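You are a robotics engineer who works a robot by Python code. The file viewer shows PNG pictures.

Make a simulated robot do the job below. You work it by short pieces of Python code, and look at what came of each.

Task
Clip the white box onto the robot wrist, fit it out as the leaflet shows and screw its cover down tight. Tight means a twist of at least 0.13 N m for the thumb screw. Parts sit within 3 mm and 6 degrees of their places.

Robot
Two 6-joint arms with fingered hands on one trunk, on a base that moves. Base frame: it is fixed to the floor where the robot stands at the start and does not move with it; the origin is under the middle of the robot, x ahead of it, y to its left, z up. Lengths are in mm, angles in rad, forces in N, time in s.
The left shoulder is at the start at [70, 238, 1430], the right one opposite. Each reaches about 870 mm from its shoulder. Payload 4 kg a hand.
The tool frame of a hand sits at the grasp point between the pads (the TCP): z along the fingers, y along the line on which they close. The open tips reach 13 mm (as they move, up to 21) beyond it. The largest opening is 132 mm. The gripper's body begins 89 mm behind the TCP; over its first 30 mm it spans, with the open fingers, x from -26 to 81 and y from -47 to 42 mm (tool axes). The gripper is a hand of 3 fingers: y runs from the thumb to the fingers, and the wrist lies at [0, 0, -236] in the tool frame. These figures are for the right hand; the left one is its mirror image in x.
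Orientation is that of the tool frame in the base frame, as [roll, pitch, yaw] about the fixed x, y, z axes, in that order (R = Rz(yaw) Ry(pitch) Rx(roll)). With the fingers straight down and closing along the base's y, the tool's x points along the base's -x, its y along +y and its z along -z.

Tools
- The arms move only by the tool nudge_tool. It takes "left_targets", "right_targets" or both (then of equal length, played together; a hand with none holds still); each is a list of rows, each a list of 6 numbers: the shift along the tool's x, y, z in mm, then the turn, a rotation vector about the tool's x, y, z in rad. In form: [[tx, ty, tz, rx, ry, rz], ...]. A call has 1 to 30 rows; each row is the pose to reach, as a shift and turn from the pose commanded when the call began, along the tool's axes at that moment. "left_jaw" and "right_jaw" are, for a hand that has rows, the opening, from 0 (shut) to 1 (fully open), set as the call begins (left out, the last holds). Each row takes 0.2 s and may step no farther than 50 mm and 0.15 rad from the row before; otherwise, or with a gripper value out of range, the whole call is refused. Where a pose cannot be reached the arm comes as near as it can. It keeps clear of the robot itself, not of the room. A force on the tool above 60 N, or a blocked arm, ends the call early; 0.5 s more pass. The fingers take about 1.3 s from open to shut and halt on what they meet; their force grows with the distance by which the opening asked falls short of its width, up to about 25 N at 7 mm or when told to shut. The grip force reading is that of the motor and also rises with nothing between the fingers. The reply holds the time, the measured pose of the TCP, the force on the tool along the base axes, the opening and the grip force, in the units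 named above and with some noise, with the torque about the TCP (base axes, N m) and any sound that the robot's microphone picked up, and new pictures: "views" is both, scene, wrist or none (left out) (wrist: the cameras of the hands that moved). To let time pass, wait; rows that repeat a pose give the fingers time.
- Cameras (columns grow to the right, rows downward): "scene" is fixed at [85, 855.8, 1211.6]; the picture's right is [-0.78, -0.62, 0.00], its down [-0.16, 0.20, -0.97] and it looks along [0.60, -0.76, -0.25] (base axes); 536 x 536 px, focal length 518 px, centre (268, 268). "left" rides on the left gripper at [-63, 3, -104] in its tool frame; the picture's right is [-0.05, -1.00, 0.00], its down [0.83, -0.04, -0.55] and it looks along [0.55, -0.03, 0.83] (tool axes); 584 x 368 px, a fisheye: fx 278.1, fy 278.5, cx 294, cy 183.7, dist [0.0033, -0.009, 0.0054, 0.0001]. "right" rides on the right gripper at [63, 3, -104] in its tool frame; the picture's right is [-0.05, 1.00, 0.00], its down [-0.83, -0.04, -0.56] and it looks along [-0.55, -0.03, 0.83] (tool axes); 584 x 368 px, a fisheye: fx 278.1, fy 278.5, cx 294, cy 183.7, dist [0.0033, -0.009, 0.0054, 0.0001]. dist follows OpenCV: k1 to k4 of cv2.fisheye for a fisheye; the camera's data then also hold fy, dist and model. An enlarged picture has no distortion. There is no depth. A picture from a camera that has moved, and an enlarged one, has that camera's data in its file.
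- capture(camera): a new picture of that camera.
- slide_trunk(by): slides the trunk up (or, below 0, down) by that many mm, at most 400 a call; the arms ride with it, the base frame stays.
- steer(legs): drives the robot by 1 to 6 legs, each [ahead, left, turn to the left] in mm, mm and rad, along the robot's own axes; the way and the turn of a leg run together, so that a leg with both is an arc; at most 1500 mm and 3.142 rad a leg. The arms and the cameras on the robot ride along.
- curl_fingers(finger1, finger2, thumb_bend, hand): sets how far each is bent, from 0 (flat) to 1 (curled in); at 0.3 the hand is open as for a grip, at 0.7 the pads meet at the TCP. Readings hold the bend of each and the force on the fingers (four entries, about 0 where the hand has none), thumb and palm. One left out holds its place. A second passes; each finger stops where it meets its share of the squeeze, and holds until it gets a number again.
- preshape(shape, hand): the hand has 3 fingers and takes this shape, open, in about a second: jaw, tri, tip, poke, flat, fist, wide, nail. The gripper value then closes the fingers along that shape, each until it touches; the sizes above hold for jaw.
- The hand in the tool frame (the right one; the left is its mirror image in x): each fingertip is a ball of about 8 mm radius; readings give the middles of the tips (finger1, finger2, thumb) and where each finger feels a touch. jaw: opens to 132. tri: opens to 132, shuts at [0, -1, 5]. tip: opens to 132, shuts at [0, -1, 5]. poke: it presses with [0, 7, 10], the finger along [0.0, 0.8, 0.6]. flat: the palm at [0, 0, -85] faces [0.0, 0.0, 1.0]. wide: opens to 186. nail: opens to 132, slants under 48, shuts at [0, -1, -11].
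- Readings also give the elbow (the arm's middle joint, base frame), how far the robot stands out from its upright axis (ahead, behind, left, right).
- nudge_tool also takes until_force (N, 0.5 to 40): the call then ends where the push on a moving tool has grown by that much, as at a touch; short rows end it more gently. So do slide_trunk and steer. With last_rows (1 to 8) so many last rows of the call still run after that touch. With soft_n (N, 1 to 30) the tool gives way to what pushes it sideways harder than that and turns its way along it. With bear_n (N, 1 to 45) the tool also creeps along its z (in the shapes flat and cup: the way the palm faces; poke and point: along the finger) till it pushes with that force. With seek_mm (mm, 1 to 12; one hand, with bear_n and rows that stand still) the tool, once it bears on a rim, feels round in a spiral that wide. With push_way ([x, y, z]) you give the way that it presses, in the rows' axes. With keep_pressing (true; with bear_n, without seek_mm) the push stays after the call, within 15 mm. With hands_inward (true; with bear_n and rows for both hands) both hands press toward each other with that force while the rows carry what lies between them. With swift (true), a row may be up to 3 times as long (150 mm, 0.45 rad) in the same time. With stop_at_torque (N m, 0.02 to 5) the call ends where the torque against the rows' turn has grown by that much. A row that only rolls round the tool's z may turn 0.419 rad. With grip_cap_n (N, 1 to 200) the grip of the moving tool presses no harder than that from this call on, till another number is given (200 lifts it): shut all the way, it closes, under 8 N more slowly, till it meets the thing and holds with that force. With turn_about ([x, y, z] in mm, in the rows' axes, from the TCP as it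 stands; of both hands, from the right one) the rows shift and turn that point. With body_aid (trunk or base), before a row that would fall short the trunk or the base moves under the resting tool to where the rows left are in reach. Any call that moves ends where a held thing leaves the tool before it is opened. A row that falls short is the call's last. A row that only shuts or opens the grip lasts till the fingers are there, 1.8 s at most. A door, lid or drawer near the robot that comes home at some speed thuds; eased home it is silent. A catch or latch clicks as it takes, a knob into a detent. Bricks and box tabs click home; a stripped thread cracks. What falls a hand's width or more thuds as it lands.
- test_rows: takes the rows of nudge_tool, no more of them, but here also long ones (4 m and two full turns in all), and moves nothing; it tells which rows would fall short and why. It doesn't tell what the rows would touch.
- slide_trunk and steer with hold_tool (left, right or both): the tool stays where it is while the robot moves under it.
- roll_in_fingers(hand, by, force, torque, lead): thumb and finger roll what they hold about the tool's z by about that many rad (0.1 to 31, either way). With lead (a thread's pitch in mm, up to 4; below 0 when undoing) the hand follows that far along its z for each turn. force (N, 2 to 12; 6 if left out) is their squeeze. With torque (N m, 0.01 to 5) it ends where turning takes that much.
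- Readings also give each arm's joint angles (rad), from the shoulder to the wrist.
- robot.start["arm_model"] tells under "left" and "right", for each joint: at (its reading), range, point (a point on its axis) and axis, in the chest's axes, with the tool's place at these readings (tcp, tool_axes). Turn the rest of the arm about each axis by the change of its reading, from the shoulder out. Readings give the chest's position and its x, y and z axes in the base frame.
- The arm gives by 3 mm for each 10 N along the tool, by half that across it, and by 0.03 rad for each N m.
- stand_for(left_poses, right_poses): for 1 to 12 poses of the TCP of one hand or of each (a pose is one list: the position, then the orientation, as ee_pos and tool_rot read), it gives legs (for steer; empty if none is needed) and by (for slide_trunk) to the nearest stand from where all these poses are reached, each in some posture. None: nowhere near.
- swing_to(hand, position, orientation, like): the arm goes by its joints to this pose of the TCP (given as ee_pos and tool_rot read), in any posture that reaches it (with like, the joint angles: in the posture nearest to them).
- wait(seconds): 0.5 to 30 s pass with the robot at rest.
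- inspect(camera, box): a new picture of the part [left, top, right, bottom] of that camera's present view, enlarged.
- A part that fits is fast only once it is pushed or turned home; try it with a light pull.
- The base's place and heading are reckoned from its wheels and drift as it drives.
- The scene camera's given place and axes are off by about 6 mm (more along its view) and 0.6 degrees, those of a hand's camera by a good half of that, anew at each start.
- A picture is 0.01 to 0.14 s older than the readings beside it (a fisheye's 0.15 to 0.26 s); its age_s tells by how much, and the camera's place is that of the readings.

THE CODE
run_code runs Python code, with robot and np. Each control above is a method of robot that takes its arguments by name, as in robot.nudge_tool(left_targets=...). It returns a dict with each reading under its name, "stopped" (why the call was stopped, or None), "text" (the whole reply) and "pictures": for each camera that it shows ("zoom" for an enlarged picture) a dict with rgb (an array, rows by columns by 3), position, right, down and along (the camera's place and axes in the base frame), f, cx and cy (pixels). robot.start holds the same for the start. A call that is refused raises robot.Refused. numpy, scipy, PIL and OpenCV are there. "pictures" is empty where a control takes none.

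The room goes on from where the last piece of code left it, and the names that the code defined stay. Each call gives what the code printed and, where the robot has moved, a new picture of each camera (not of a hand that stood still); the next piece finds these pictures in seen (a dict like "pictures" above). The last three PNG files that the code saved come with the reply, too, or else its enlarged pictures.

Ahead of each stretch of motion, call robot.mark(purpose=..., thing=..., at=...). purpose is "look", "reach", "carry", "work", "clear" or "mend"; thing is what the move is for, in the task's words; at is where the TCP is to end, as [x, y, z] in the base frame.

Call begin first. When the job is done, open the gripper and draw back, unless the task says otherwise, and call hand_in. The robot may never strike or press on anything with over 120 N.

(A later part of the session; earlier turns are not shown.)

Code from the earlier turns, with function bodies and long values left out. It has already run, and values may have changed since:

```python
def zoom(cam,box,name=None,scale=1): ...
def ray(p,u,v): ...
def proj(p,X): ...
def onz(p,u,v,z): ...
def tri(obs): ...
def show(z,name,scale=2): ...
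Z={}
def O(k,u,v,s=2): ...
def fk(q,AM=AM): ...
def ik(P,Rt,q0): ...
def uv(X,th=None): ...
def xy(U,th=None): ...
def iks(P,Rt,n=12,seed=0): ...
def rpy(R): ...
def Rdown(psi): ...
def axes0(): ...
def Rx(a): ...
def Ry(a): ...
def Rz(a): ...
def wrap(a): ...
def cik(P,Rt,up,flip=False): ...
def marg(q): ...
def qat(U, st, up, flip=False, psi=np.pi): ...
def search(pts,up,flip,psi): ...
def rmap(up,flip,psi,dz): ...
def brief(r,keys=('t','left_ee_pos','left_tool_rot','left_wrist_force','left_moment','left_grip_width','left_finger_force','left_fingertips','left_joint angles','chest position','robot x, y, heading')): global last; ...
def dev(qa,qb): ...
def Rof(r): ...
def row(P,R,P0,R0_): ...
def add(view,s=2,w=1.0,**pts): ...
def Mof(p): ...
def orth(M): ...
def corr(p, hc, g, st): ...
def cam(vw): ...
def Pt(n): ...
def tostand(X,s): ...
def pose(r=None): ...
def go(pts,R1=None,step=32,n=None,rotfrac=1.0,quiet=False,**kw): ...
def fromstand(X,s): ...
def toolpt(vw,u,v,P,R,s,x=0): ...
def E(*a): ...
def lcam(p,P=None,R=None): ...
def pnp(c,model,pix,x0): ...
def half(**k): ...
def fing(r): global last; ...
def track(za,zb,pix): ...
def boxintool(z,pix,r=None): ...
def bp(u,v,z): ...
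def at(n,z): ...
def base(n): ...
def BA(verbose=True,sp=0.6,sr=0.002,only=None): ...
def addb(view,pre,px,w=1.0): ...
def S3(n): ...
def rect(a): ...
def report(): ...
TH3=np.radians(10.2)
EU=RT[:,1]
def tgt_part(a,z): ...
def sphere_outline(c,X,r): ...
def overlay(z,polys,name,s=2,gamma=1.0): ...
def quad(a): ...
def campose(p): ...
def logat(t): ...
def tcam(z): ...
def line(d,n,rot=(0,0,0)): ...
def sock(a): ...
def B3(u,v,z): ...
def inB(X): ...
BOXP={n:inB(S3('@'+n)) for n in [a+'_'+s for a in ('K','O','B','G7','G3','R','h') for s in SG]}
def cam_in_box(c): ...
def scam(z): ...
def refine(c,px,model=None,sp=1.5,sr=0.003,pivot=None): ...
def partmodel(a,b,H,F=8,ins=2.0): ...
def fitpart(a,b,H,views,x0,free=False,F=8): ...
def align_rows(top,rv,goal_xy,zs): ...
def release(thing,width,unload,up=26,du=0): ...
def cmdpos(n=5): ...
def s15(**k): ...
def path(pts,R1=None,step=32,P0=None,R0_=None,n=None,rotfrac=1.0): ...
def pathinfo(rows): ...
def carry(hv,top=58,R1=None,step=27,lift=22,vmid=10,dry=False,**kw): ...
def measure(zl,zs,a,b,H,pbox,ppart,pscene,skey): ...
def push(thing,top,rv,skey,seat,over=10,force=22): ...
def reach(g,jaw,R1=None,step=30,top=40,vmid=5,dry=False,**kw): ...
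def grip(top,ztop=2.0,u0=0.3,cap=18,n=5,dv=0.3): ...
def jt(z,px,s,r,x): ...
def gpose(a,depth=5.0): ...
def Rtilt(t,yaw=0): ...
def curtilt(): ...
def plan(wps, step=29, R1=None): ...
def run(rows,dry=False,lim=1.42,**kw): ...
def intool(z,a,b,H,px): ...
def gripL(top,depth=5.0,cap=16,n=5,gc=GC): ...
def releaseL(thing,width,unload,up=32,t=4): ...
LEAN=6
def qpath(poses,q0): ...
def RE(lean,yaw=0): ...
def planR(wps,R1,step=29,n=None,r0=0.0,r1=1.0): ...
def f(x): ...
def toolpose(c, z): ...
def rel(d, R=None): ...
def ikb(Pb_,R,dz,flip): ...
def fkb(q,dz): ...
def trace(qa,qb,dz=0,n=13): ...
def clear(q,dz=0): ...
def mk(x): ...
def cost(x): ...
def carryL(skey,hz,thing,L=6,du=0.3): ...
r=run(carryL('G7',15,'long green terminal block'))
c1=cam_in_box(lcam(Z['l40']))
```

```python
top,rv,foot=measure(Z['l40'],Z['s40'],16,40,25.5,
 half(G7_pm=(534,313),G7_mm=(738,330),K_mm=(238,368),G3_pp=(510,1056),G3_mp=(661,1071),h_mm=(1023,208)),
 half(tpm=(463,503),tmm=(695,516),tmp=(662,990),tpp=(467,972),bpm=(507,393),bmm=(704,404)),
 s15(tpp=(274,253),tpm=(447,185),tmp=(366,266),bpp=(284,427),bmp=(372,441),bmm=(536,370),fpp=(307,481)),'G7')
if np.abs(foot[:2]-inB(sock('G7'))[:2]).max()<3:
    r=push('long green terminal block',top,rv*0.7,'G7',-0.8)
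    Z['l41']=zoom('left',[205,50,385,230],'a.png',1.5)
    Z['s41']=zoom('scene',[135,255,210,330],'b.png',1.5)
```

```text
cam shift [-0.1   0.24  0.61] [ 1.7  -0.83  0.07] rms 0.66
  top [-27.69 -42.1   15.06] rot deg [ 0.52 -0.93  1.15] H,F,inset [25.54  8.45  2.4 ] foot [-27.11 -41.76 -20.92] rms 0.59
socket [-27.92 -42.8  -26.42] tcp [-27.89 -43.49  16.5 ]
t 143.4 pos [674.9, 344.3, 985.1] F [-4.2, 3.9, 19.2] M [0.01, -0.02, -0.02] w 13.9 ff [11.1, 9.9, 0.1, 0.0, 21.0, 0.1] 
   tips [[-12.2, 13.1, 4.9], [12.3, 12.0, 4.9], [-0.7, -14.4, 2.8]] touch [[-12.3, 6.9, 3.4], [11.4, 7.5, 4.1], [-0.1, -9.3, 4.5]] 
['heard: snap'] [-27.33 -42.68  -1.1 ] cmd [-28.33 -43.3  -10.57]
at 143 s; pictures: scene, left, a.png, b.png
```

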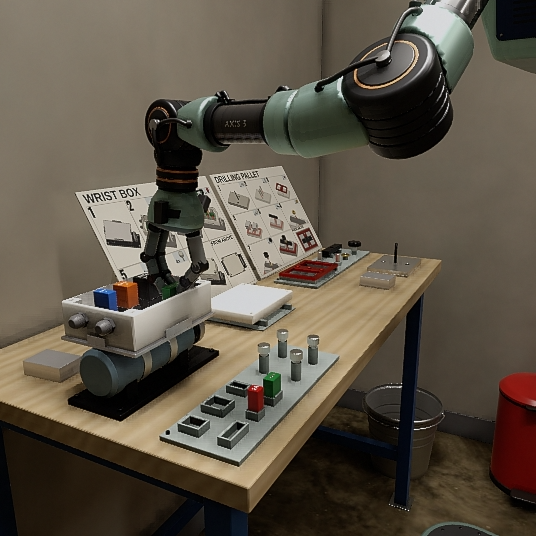

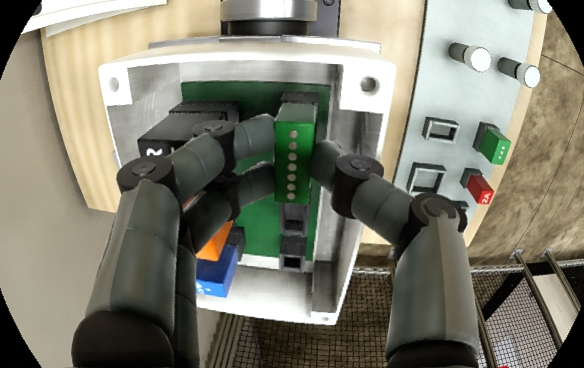

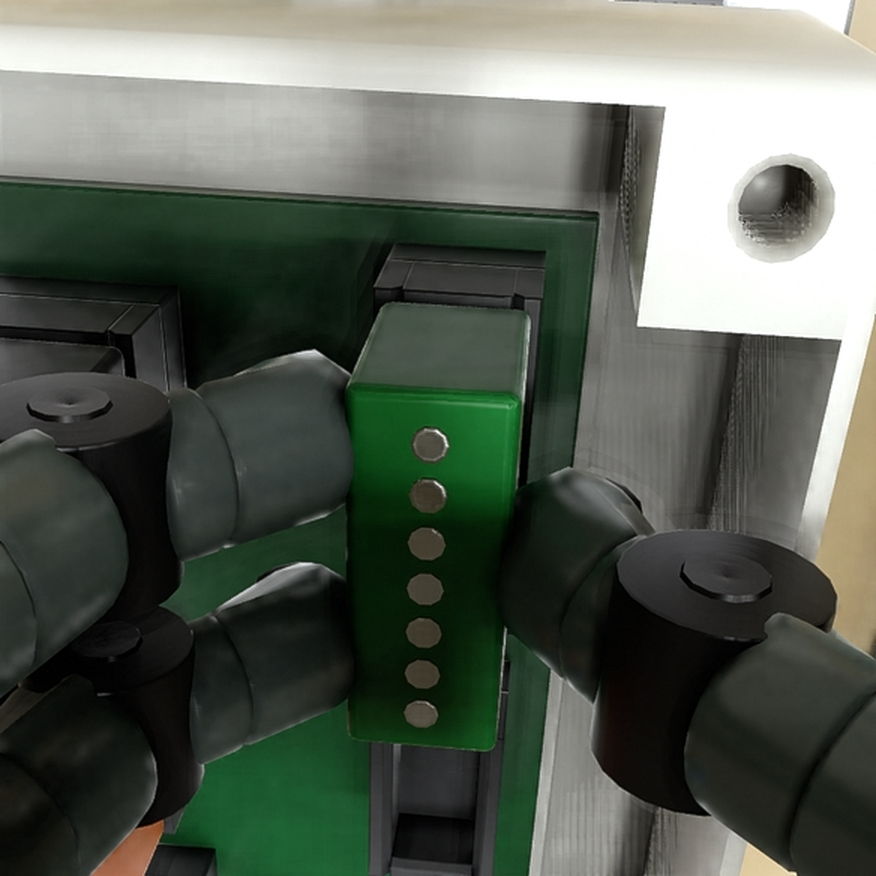

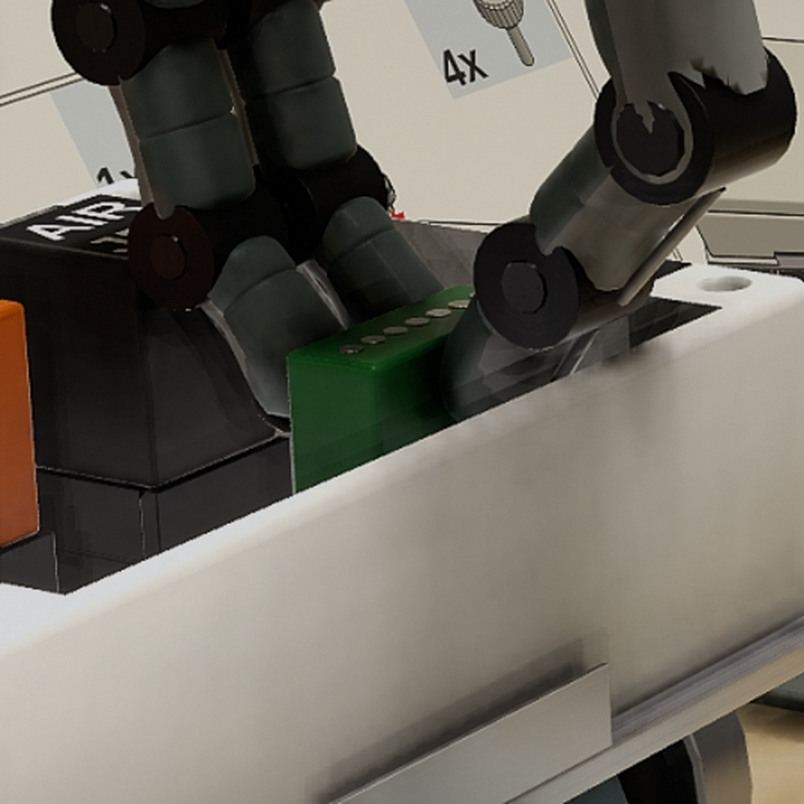

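```python
def letgo(thing,width,unload):
    a=inB(cmdpos()); robot.mark(purpose='clear',thing=thing,at=[float(x) for x in B3(a[0],a[1],a[2]+unload+30)])
    d=np.array([0.5,0.3,unload])
    r=robot.nudge_tool(left_targets=[rel(d*.6),rel(d)]); fing(r)
    r=robot.nudge_tool(left_targets=[[0,0,0,0,0,0]]*2,left_jaw=width/132); fing(r); return r
r=letgo('long green terminal block',20,8.8)
Z['l42']=zoom('left',[205,50,385,230],'a.png',1.5)
Z['s42']=zoom('scene',[135,255,210,330],'b.png',1.5)
```

```text
t 144.2 pos [674.1, 344.2, 986.0] F [-2.5, 0.6, 1.5] M [0.0, 0.01, -0.01] w 13.8 ff [8.1, 7.9, 0.0, 0.1, 17.7, 0.1] 
   tips [[-11.4, 11.6, 4.7], [12.3, 12.0, 4.9], [-0.7, -14.4, 2.8]] touch [[-11.6, 7.4, 4.0], [11.2, 6.6, 3.5], [-0.6, -8.6, 4.1]] 
t 145.5 pos [673.7, 343.9, 986.0] F [-2.93, 0.45, 1.88] M [0.01, -0.14, 0.02] w 20.6 ff [4.4, 3.6, 0.0, 0.0, 0.0, 0.1] 
   tips [[-11.5, 13.9, 4.1], [12.3, 13.5, 4.7], [-0.1, -17.9, 2.4]] touch [[-10.5, 37.5, -5.2], [12.2, 38.5, -5.0], None]
at 145 s; pictures: scene, left, a.png, b.png
```

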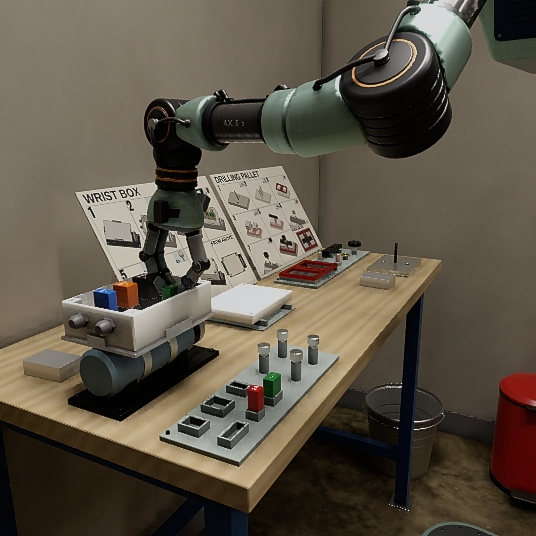

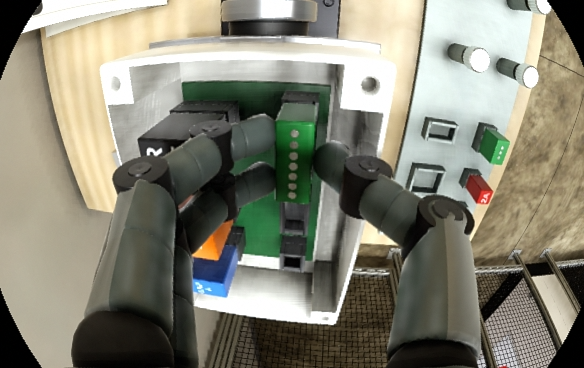

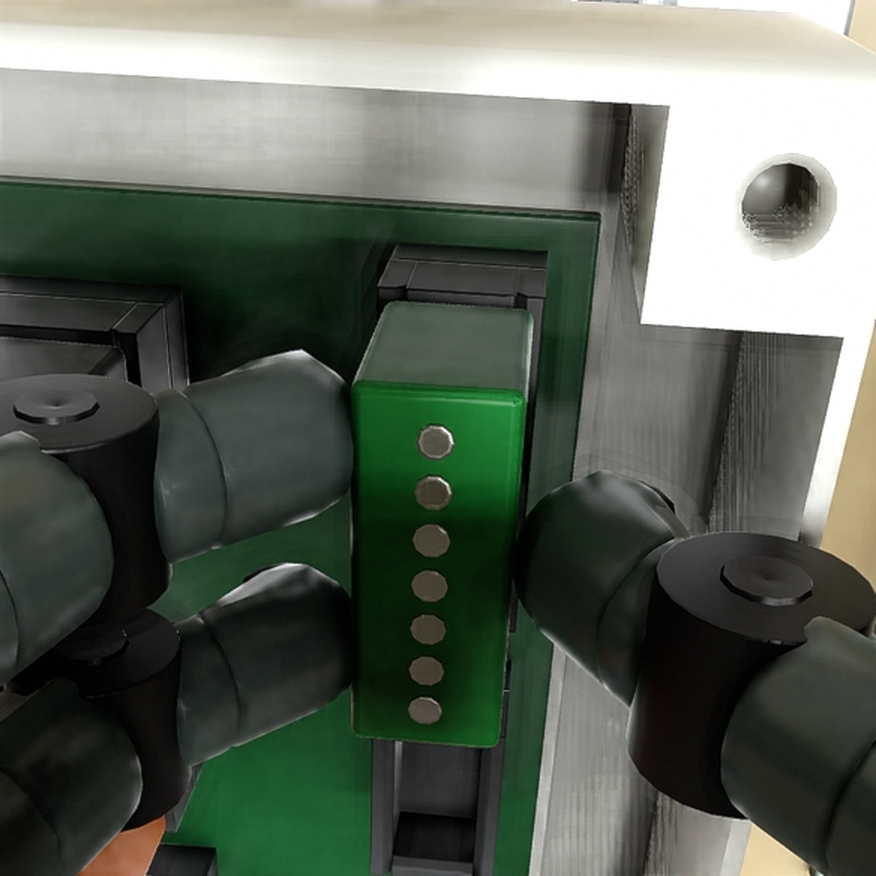

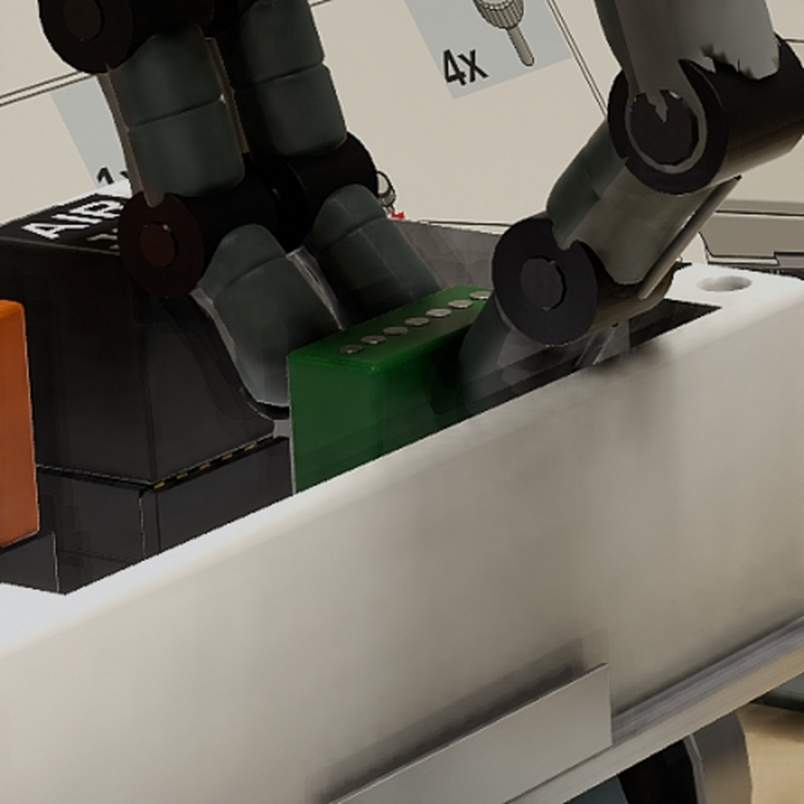

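```python
r=robot.nudge_tool(left_targets=[rel((0,0,2)),rel((-0.3,0,6)),rel((-0.8,0,14)),rel((-2,0,26))]); fing(r); print([l for l in r['text'].split('\n') if 'heard' in l])
Z['l43']=zoom('left',[140,40,380,280],'a.png',2)
Z['s43']=zoom('scene',[125,255,200,330],'b.png',2)
```

```text
t 146.8 pos [673.0, 343.4, 1009.3] F [0.1, 0.1, -0.1] M [0.02, 0.01, 0.02] w 19.0 ff [0.0, 0.0, 0.0, 0.0, 0.0, 0.1] 
   tips [[-11.5, 17.6, 5.0], [12.0, 16.8, 5.2], [0.3, -17.8, 4.6]] touch None 
[]
at 147 s; pictures: scene, left, a.png, b.png
```

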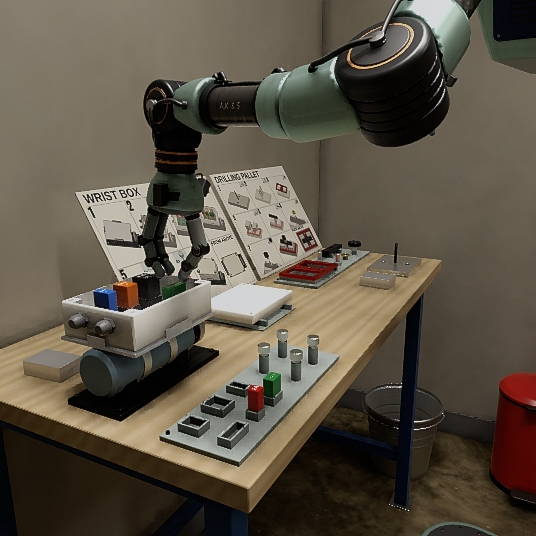

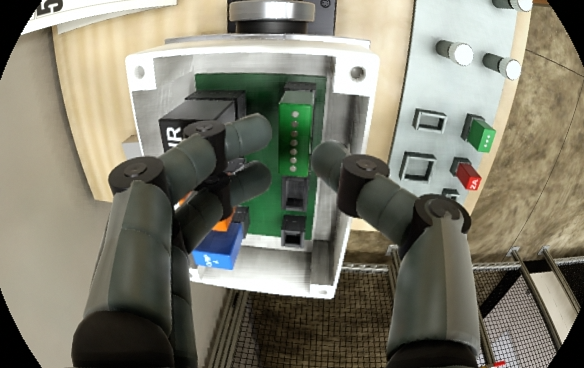

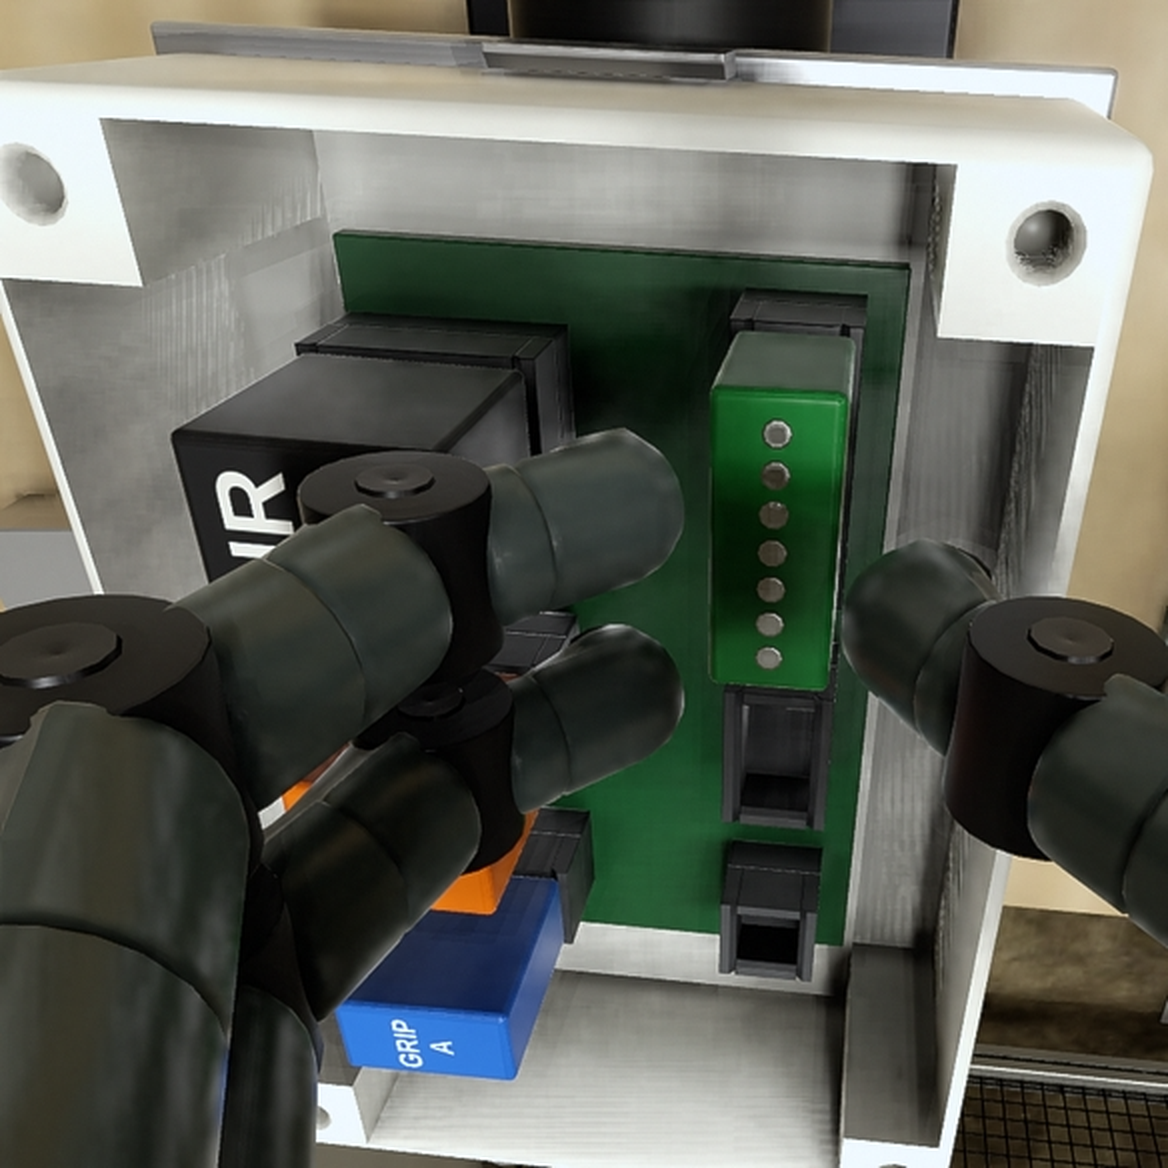

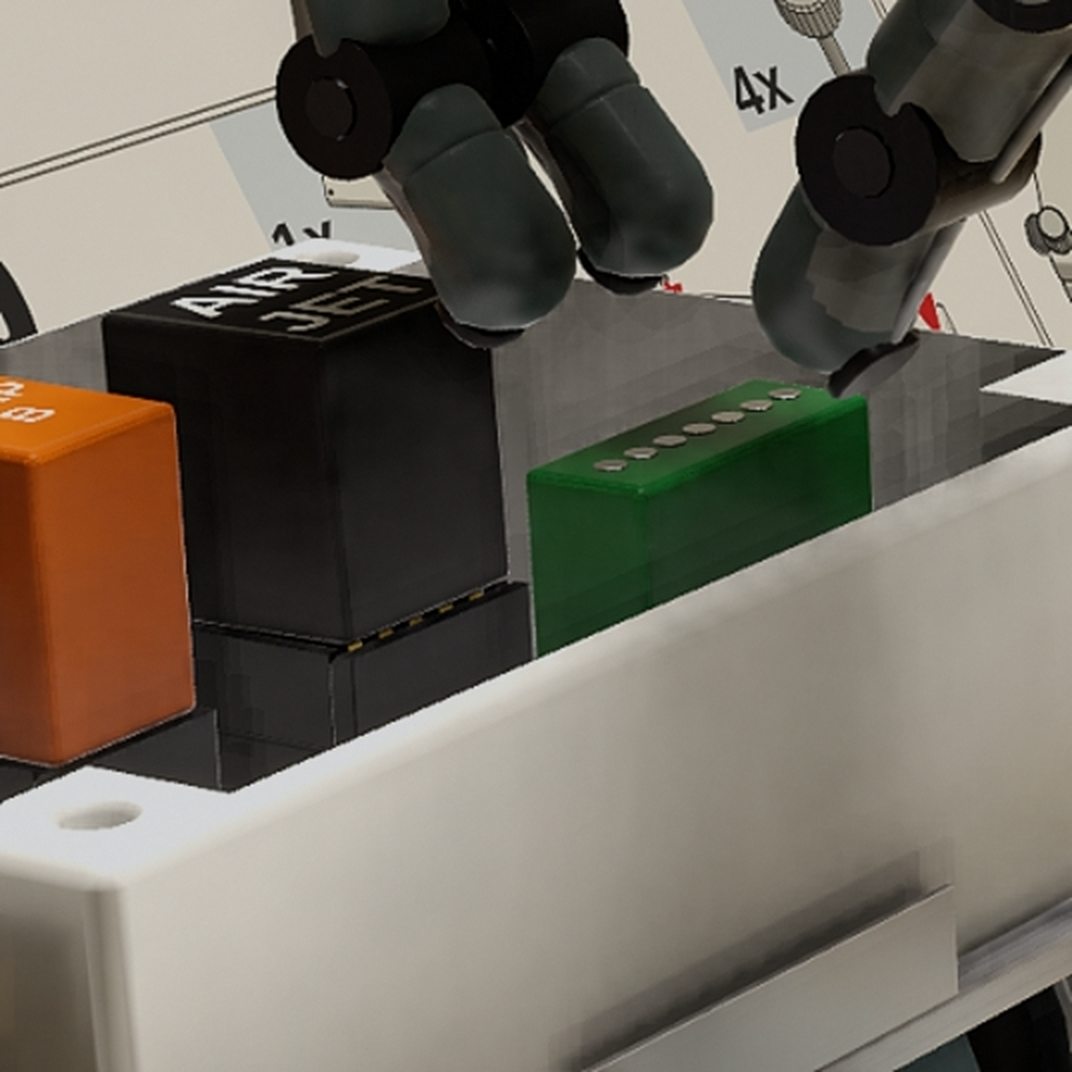

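```python
robot.mark(purpose='mend',thing='black relay AIR JET',at=[float(a) for a in B3(24.5,-41.8,20)])
rows=plan([(-18,-43,32,6),(10,-42,34,6),(24,-41.8,30,6),(24.5,-41.8,26,6)],step=14)
r=robot.nudge_tool(left_targets=rows,left_jaw=0.0); fing(r); print(inB(pose()[0]))
r=robot.nudge_tool(left_targets=[rel((0,0,-d)) for d in (3,5.5,8,10,12,13.5)],until_force=15); fing(r); print([l for l in r['text'].split('\n') if 'heard' in l],inB(pose()[0]),inB(cmdpos(3)))
Z['s44']=zoom('scene',[125,255,200,330],'b.png',2)
```

```text
t 148.4 pos [725.1, 352.8, 1011.8] F [0.2, 0.0, -0.3] M [-0.02, 0.01, -0.02] w 0.0 ff [0.0, 0.1, 0.1, 0.0, 0.0, 0.0] 
   tips [[-12.0, 2.6, 3.1], [12.3, 3.0, 3.8], [0.3, -2.3, 1.8]] touch None 
[ 23.58 -43.2   25.6 ]
t 150.4 pos [727.0, 353.1, 1007.2] F [0.0, 0.6, 3.0] M [0.0, 0.0, 0.01] w 0.0 ff [0.0, 0.0, 0.1, 0.0, 0.0, 0.1] 
   tips [[-11.9, 1.9, 3.8], [12.3, 3.0, 3.8], [0.3, -2.3, 1.8]] touch None stopped in row 6 (left hand): the force on the tool changed by as much as was asked; the commanded pose now lies on the row's line, as far along as the tool got
[] [ 25.5  -43.24  21.  ] [ 24.77 -42.02  18.74]
at 150 s; pictures: scene, left, b.png
```

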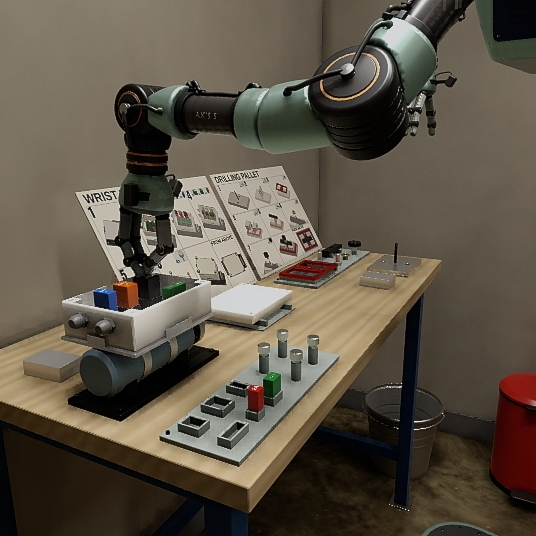

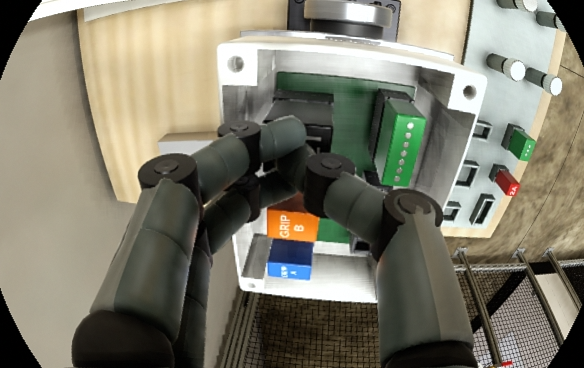

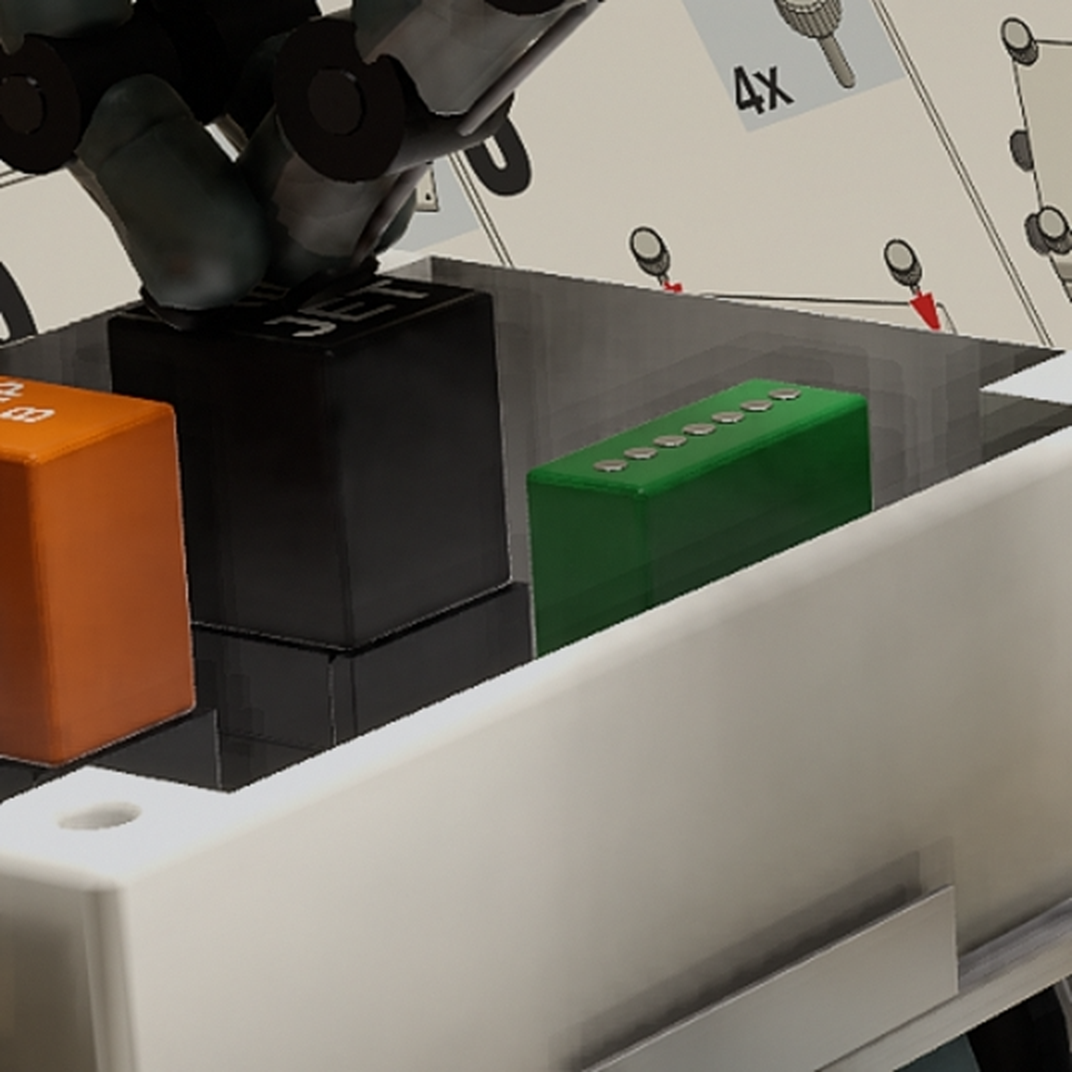

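```python
r=robot.nudge_tool(left_targets=[rel((0,0,-d)) for d in (3,5.5,7.5,9)],until_force=20); fing(r); print([l for l in r['text'].split('\n') if 'heard' in l],inB(pose()[0]),inB(cmdpos(3)))
g=gpose('g3',4.0)+EU*1.2; gb=inB(g); robot.mark(purpose='reach',thing='short green terminal block',at=[float(a) for a in g])
rows=plan([(23,-42,30,6),(0,-41,38,5),(-70,-40,36,2),(-112,-34,20,2),(-170,-25,-35,4),(gb[0]+1,gb[1],gb[2]+28,LEAN),(*gb,LEAN)])
r=robot.nudge_tool(left_targets=rows[:1]); fing(r)
rows=plan([(0,-41,38,5),(-70,-40,36,2),(-112,-34,20,2),(-170,-25,-35,4),(gb[0]+1,gb[1],gb[2]+28,LEAN),(*gb,LEAN)])
print(inB(cmdpos()))
if inB(cmdpos())[2]>22:
    r=run(rows,left_jaw=27/132)
    if r: Z['l45']=zoom('left',[215,70,375,230],'a.png',2)
Z['s45']=zoom('scene',[135,255,210,330],'b.png',1.5)
```

```text
t 151.5 pos [726.8, 352.9, 1006.8] F [-1.1, 2.1, 18.7] M [0.0, -0.06, 0.01] w 0.0 ff [0.0, 0.1, 0.0, 0.1, 0.0, 0.1] 
   tips [[-12.3, 2.6, 4.3], [12.3, 3.0, 3.8], [0.3, -2.3, 1.8]] touch None 
[] [ 25.27 -43.41  20.6 ] [ 24.84 -41.84   9.87]
t 152.2 pos [726.0, 352.0, 1012.0] F [-0.7, 0.0, 0.0] M [0.03, 0.03, -0.01] w 0.0 ff [0.0, 0.0, 0.0, 0.1, 0.1, 0.0] 
   tips [[-12.3, 2.6, 4.3], [12.3, 3.0, 3.8], [0.3, -2.3, 1.8]] touch None 
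[ 23.96 -41.95  25.31]
[[  13.   -2.  -21.  -45.  -70.  -96. -119. -140. -159. -177. -197. -207. -207. -208.]
 [ -42.  -41.  -41.  -41.  -40.  -37.  -33.  -30.  -27.  -24.  -21.  -20.  -20.  -20.]
 [  33.   38.   38.   37.   36.   29.   15.   -3.  -23.  -41.  -56.  -71.  -87. -101.]] 
q2 [0.7  0.74 0.78 0.83 0.91 1.   1.07 1.1  1.08 1.06 1.05 0.99 0.91 0.85]
t 155.6 pos [491.2, 333.3, 887.9] F [-0.2, 0.2, 0.0] M [0.02, 0.03, -0.01] w 26.4 ff [0.0, 0.0, 0.1, 0.1, 0.0, 0.0] 
   tips [[-12.5, 20.9, 5.2], [12.6, 22.4, 4.9], [-0.3, -22.5, 4.6]] touch None 
[3.046, -0.003, 1.751]
at 156 s; pictures: scene, left, a.png, b.png
```

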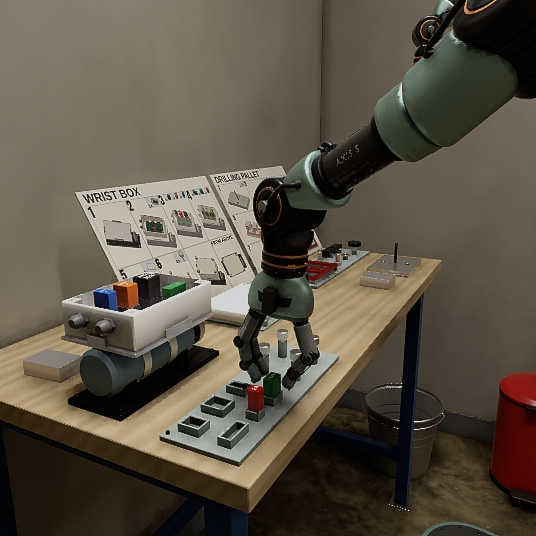

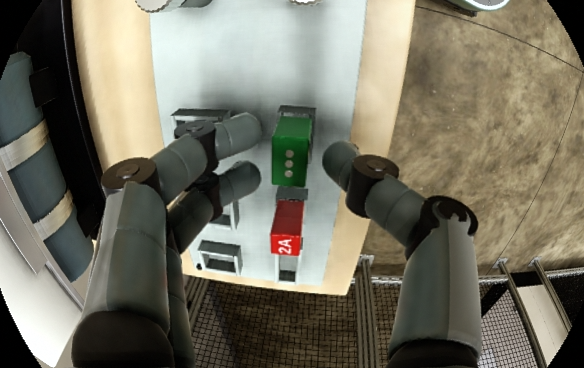

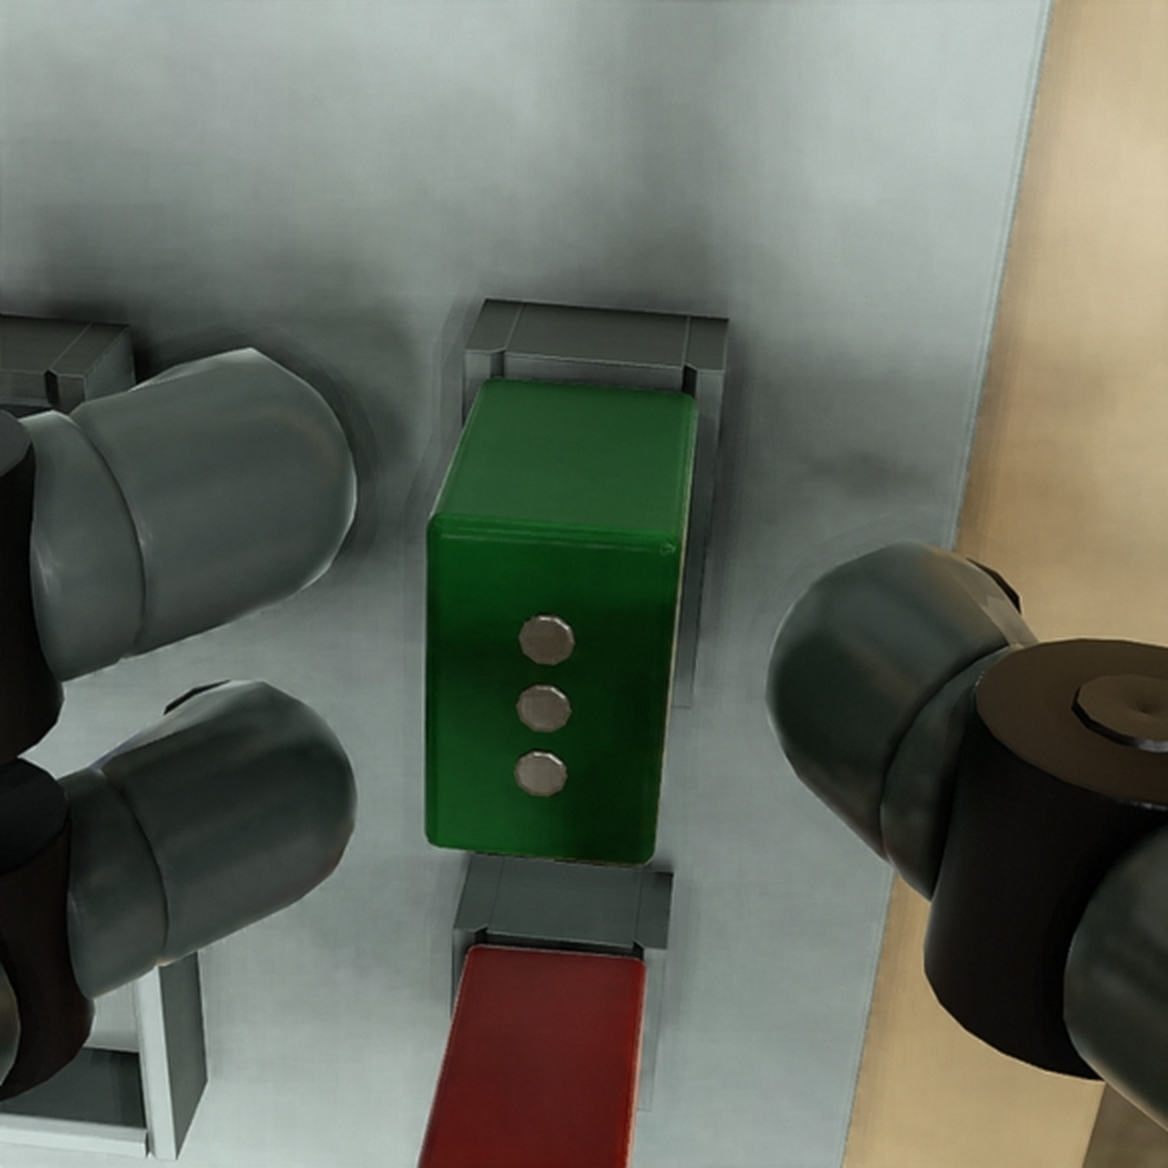

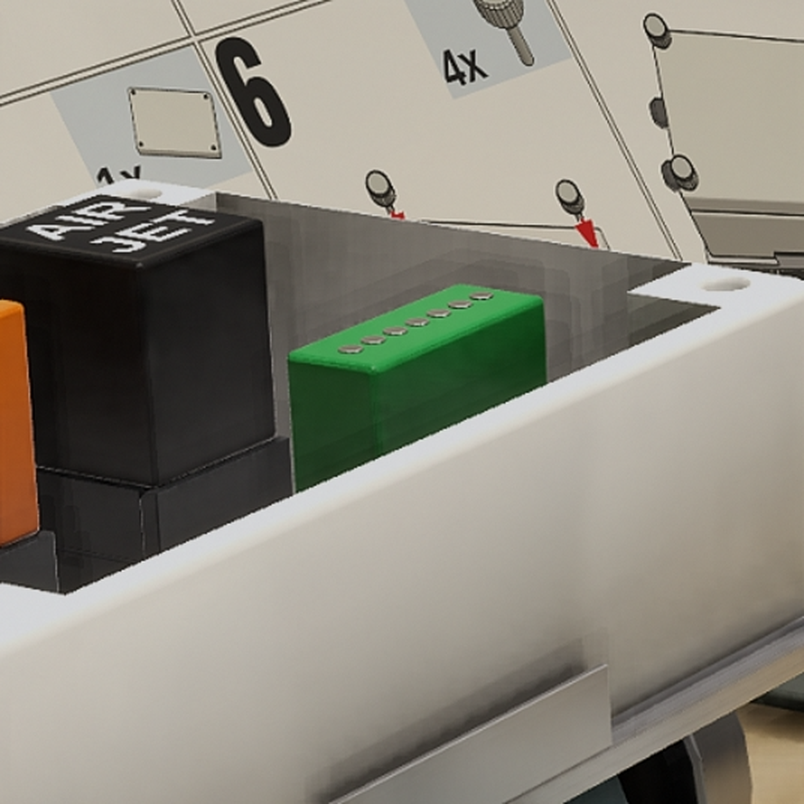

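```python
GC=np.array([0,-0.4,4.2])
top,rv=intool(Z['l45'],16,25,25.5,half(tpm=(427,514),tmm=(684,532),tmp=(653,866),tpp=(425,847),bpm=(483,378),bmm=(698,392)))
Rb=Rz(-TH3)@pose()[1]; sh=Rb.T@(top-[0,0,4.0])-GC
if np.linalg.norm(sh)<4.5:
    r=gripL(top,4.0,17,gc=GC); zl=zoom('left',[215,70,375,230],'a.png',1.5)
else: print(sh)
```

```text
top [ 1.64 -0.11 -1.85] rot deg [0.56 0.03 0.31] H,F,inset [24.41  8.    2.  ] foot [  1.62   0.22 -36.26] rms 0.53
shift [-0.1  1.5  1.8]
t 156.9 pos [493.8, 333.6, 886.7] F [0.14, -0.14, 0.28] M [0.02, 0.01, 0.0] w 11.3 ff [8.8, 7.4, 0.0, 0.0, 16.3, 0.0] 
   tips [[-12.6, 13.2, 5.2], [12.6, 14.0, 4.9], [0.2, -14.1, 4.2]] touch [[-11.3, 8.8, 4.2], [12.8, 8.0, 3.4], [0.1, -8.5, 4.5]]
at 157 s; pictures: scene, left, a.png
```

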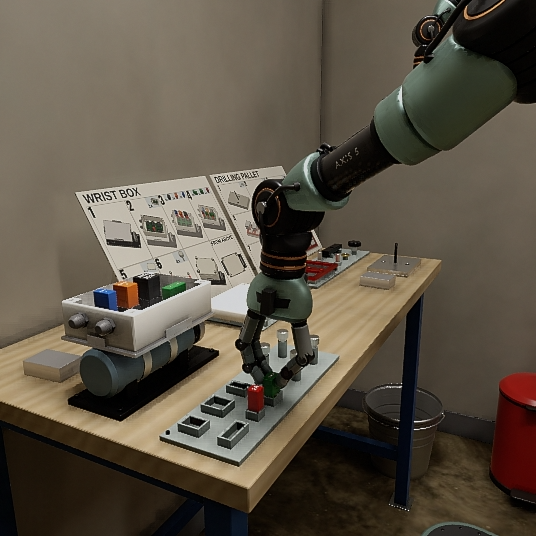

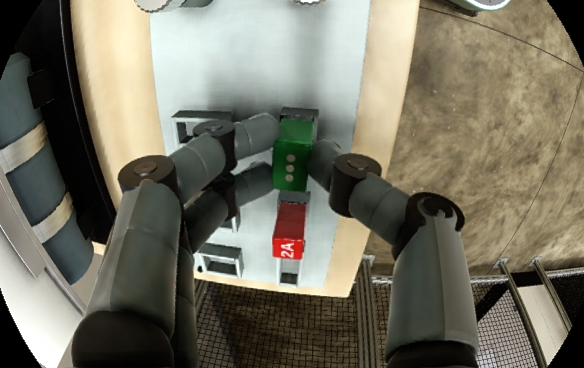

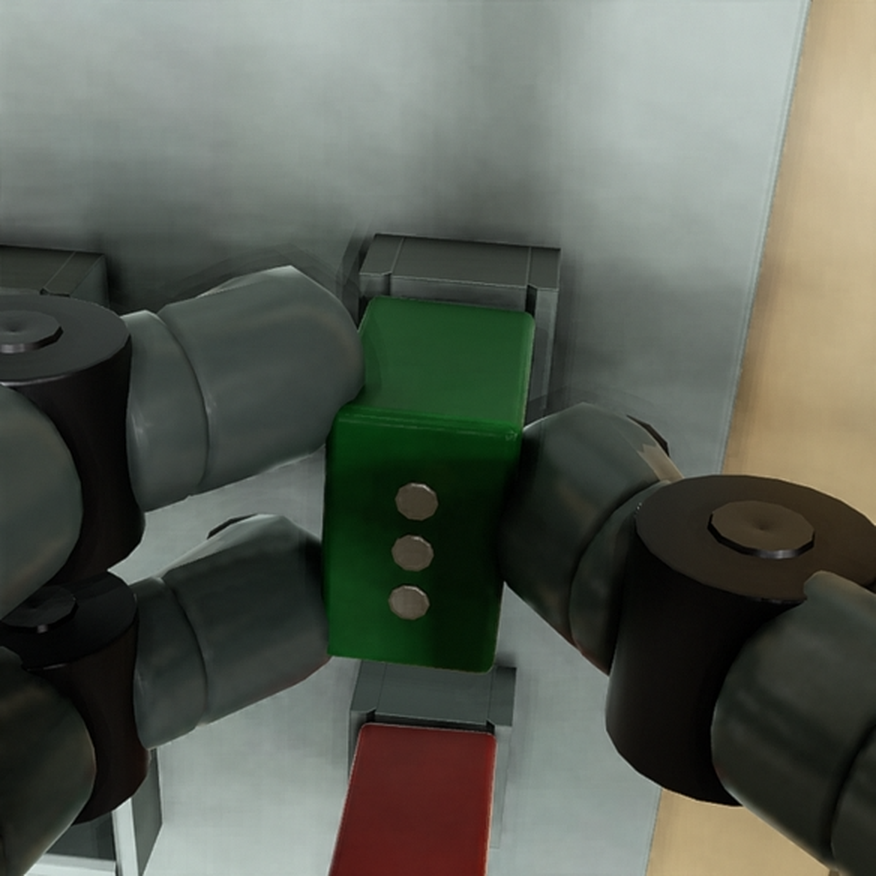

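```python
r=run(carryL('G3',15,'short green terminal block',du=-0.5))
if r:
    Z['l46']=zoom('left',[205,50,385,230],'a.png',2)
    Z['s46']=zoom('scene',[115,260,190,335],'b.png',1.5)
    c1=cam_in_box(lcam(Z['l46']))
    for n in BOXP:
        p_=proj(c1,BOXP[n])*2
        if (p_>0).all() and (p_<1168).all(): print(n,p_.round(0),end='; ')
```

```text
[[-207. -205. -195. -182. -164. -147. -131. -114.  -93.  -70.  -48.  -33.  -28.  -28.]
 [ -21.  -20.  -19.  -17.  -14.  -11.   -8.   -4.   -0.    4.    6.    7.    8.    8.]
 [ -88.  -74.  -58.  -42.  -26.   -8.   15.   34.   46.   52.   49.   43.   27.   15.]] 
q2 [0.9  0.97 1.02 1.06 1.08 1.12 1.18 1.21 1.16 1.11 1.02 0.97 0.91 0.88]
t 160.2 pos [665.7, 393.8, 1003.2] F [-0.1, -0.2, -0.2] M [-0.02, -0.02, 0.02] w 11.2 ff [8.8, 7.1, 0.0, 0.1, 15.9, 0.1] 
   tips [[-12.6, 13.2, 5.2], [12.6, 14.0, 4.9], [0.2, -14.1, 4.2]] touch [[-9.8, 6.7, 5.7], [11.7, 7.0, 4.0], [-0.1, -8.3, 4.1]] 
[3.039, 0.003, 1.752]
K_mp [209. 113.]; O_mm [212. 351.]; O_mp [226. 592.]; B_mm [243. 766.]; B_mp [250. 903.]; G7_pp [523. 200.]; G7_mp [729. 215.]; G3_pp [509. 658.]; G3_pm [517. 394.]; G3_mm [711. 408.]; G3_mp [683. 675.]; R_pp [501. 957.]; R_pm [503. 824.]; R_mm [667. 840.]; R_mp [655. 973.];
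at 160 s; pictures: scene, left, a.png, b.png
```

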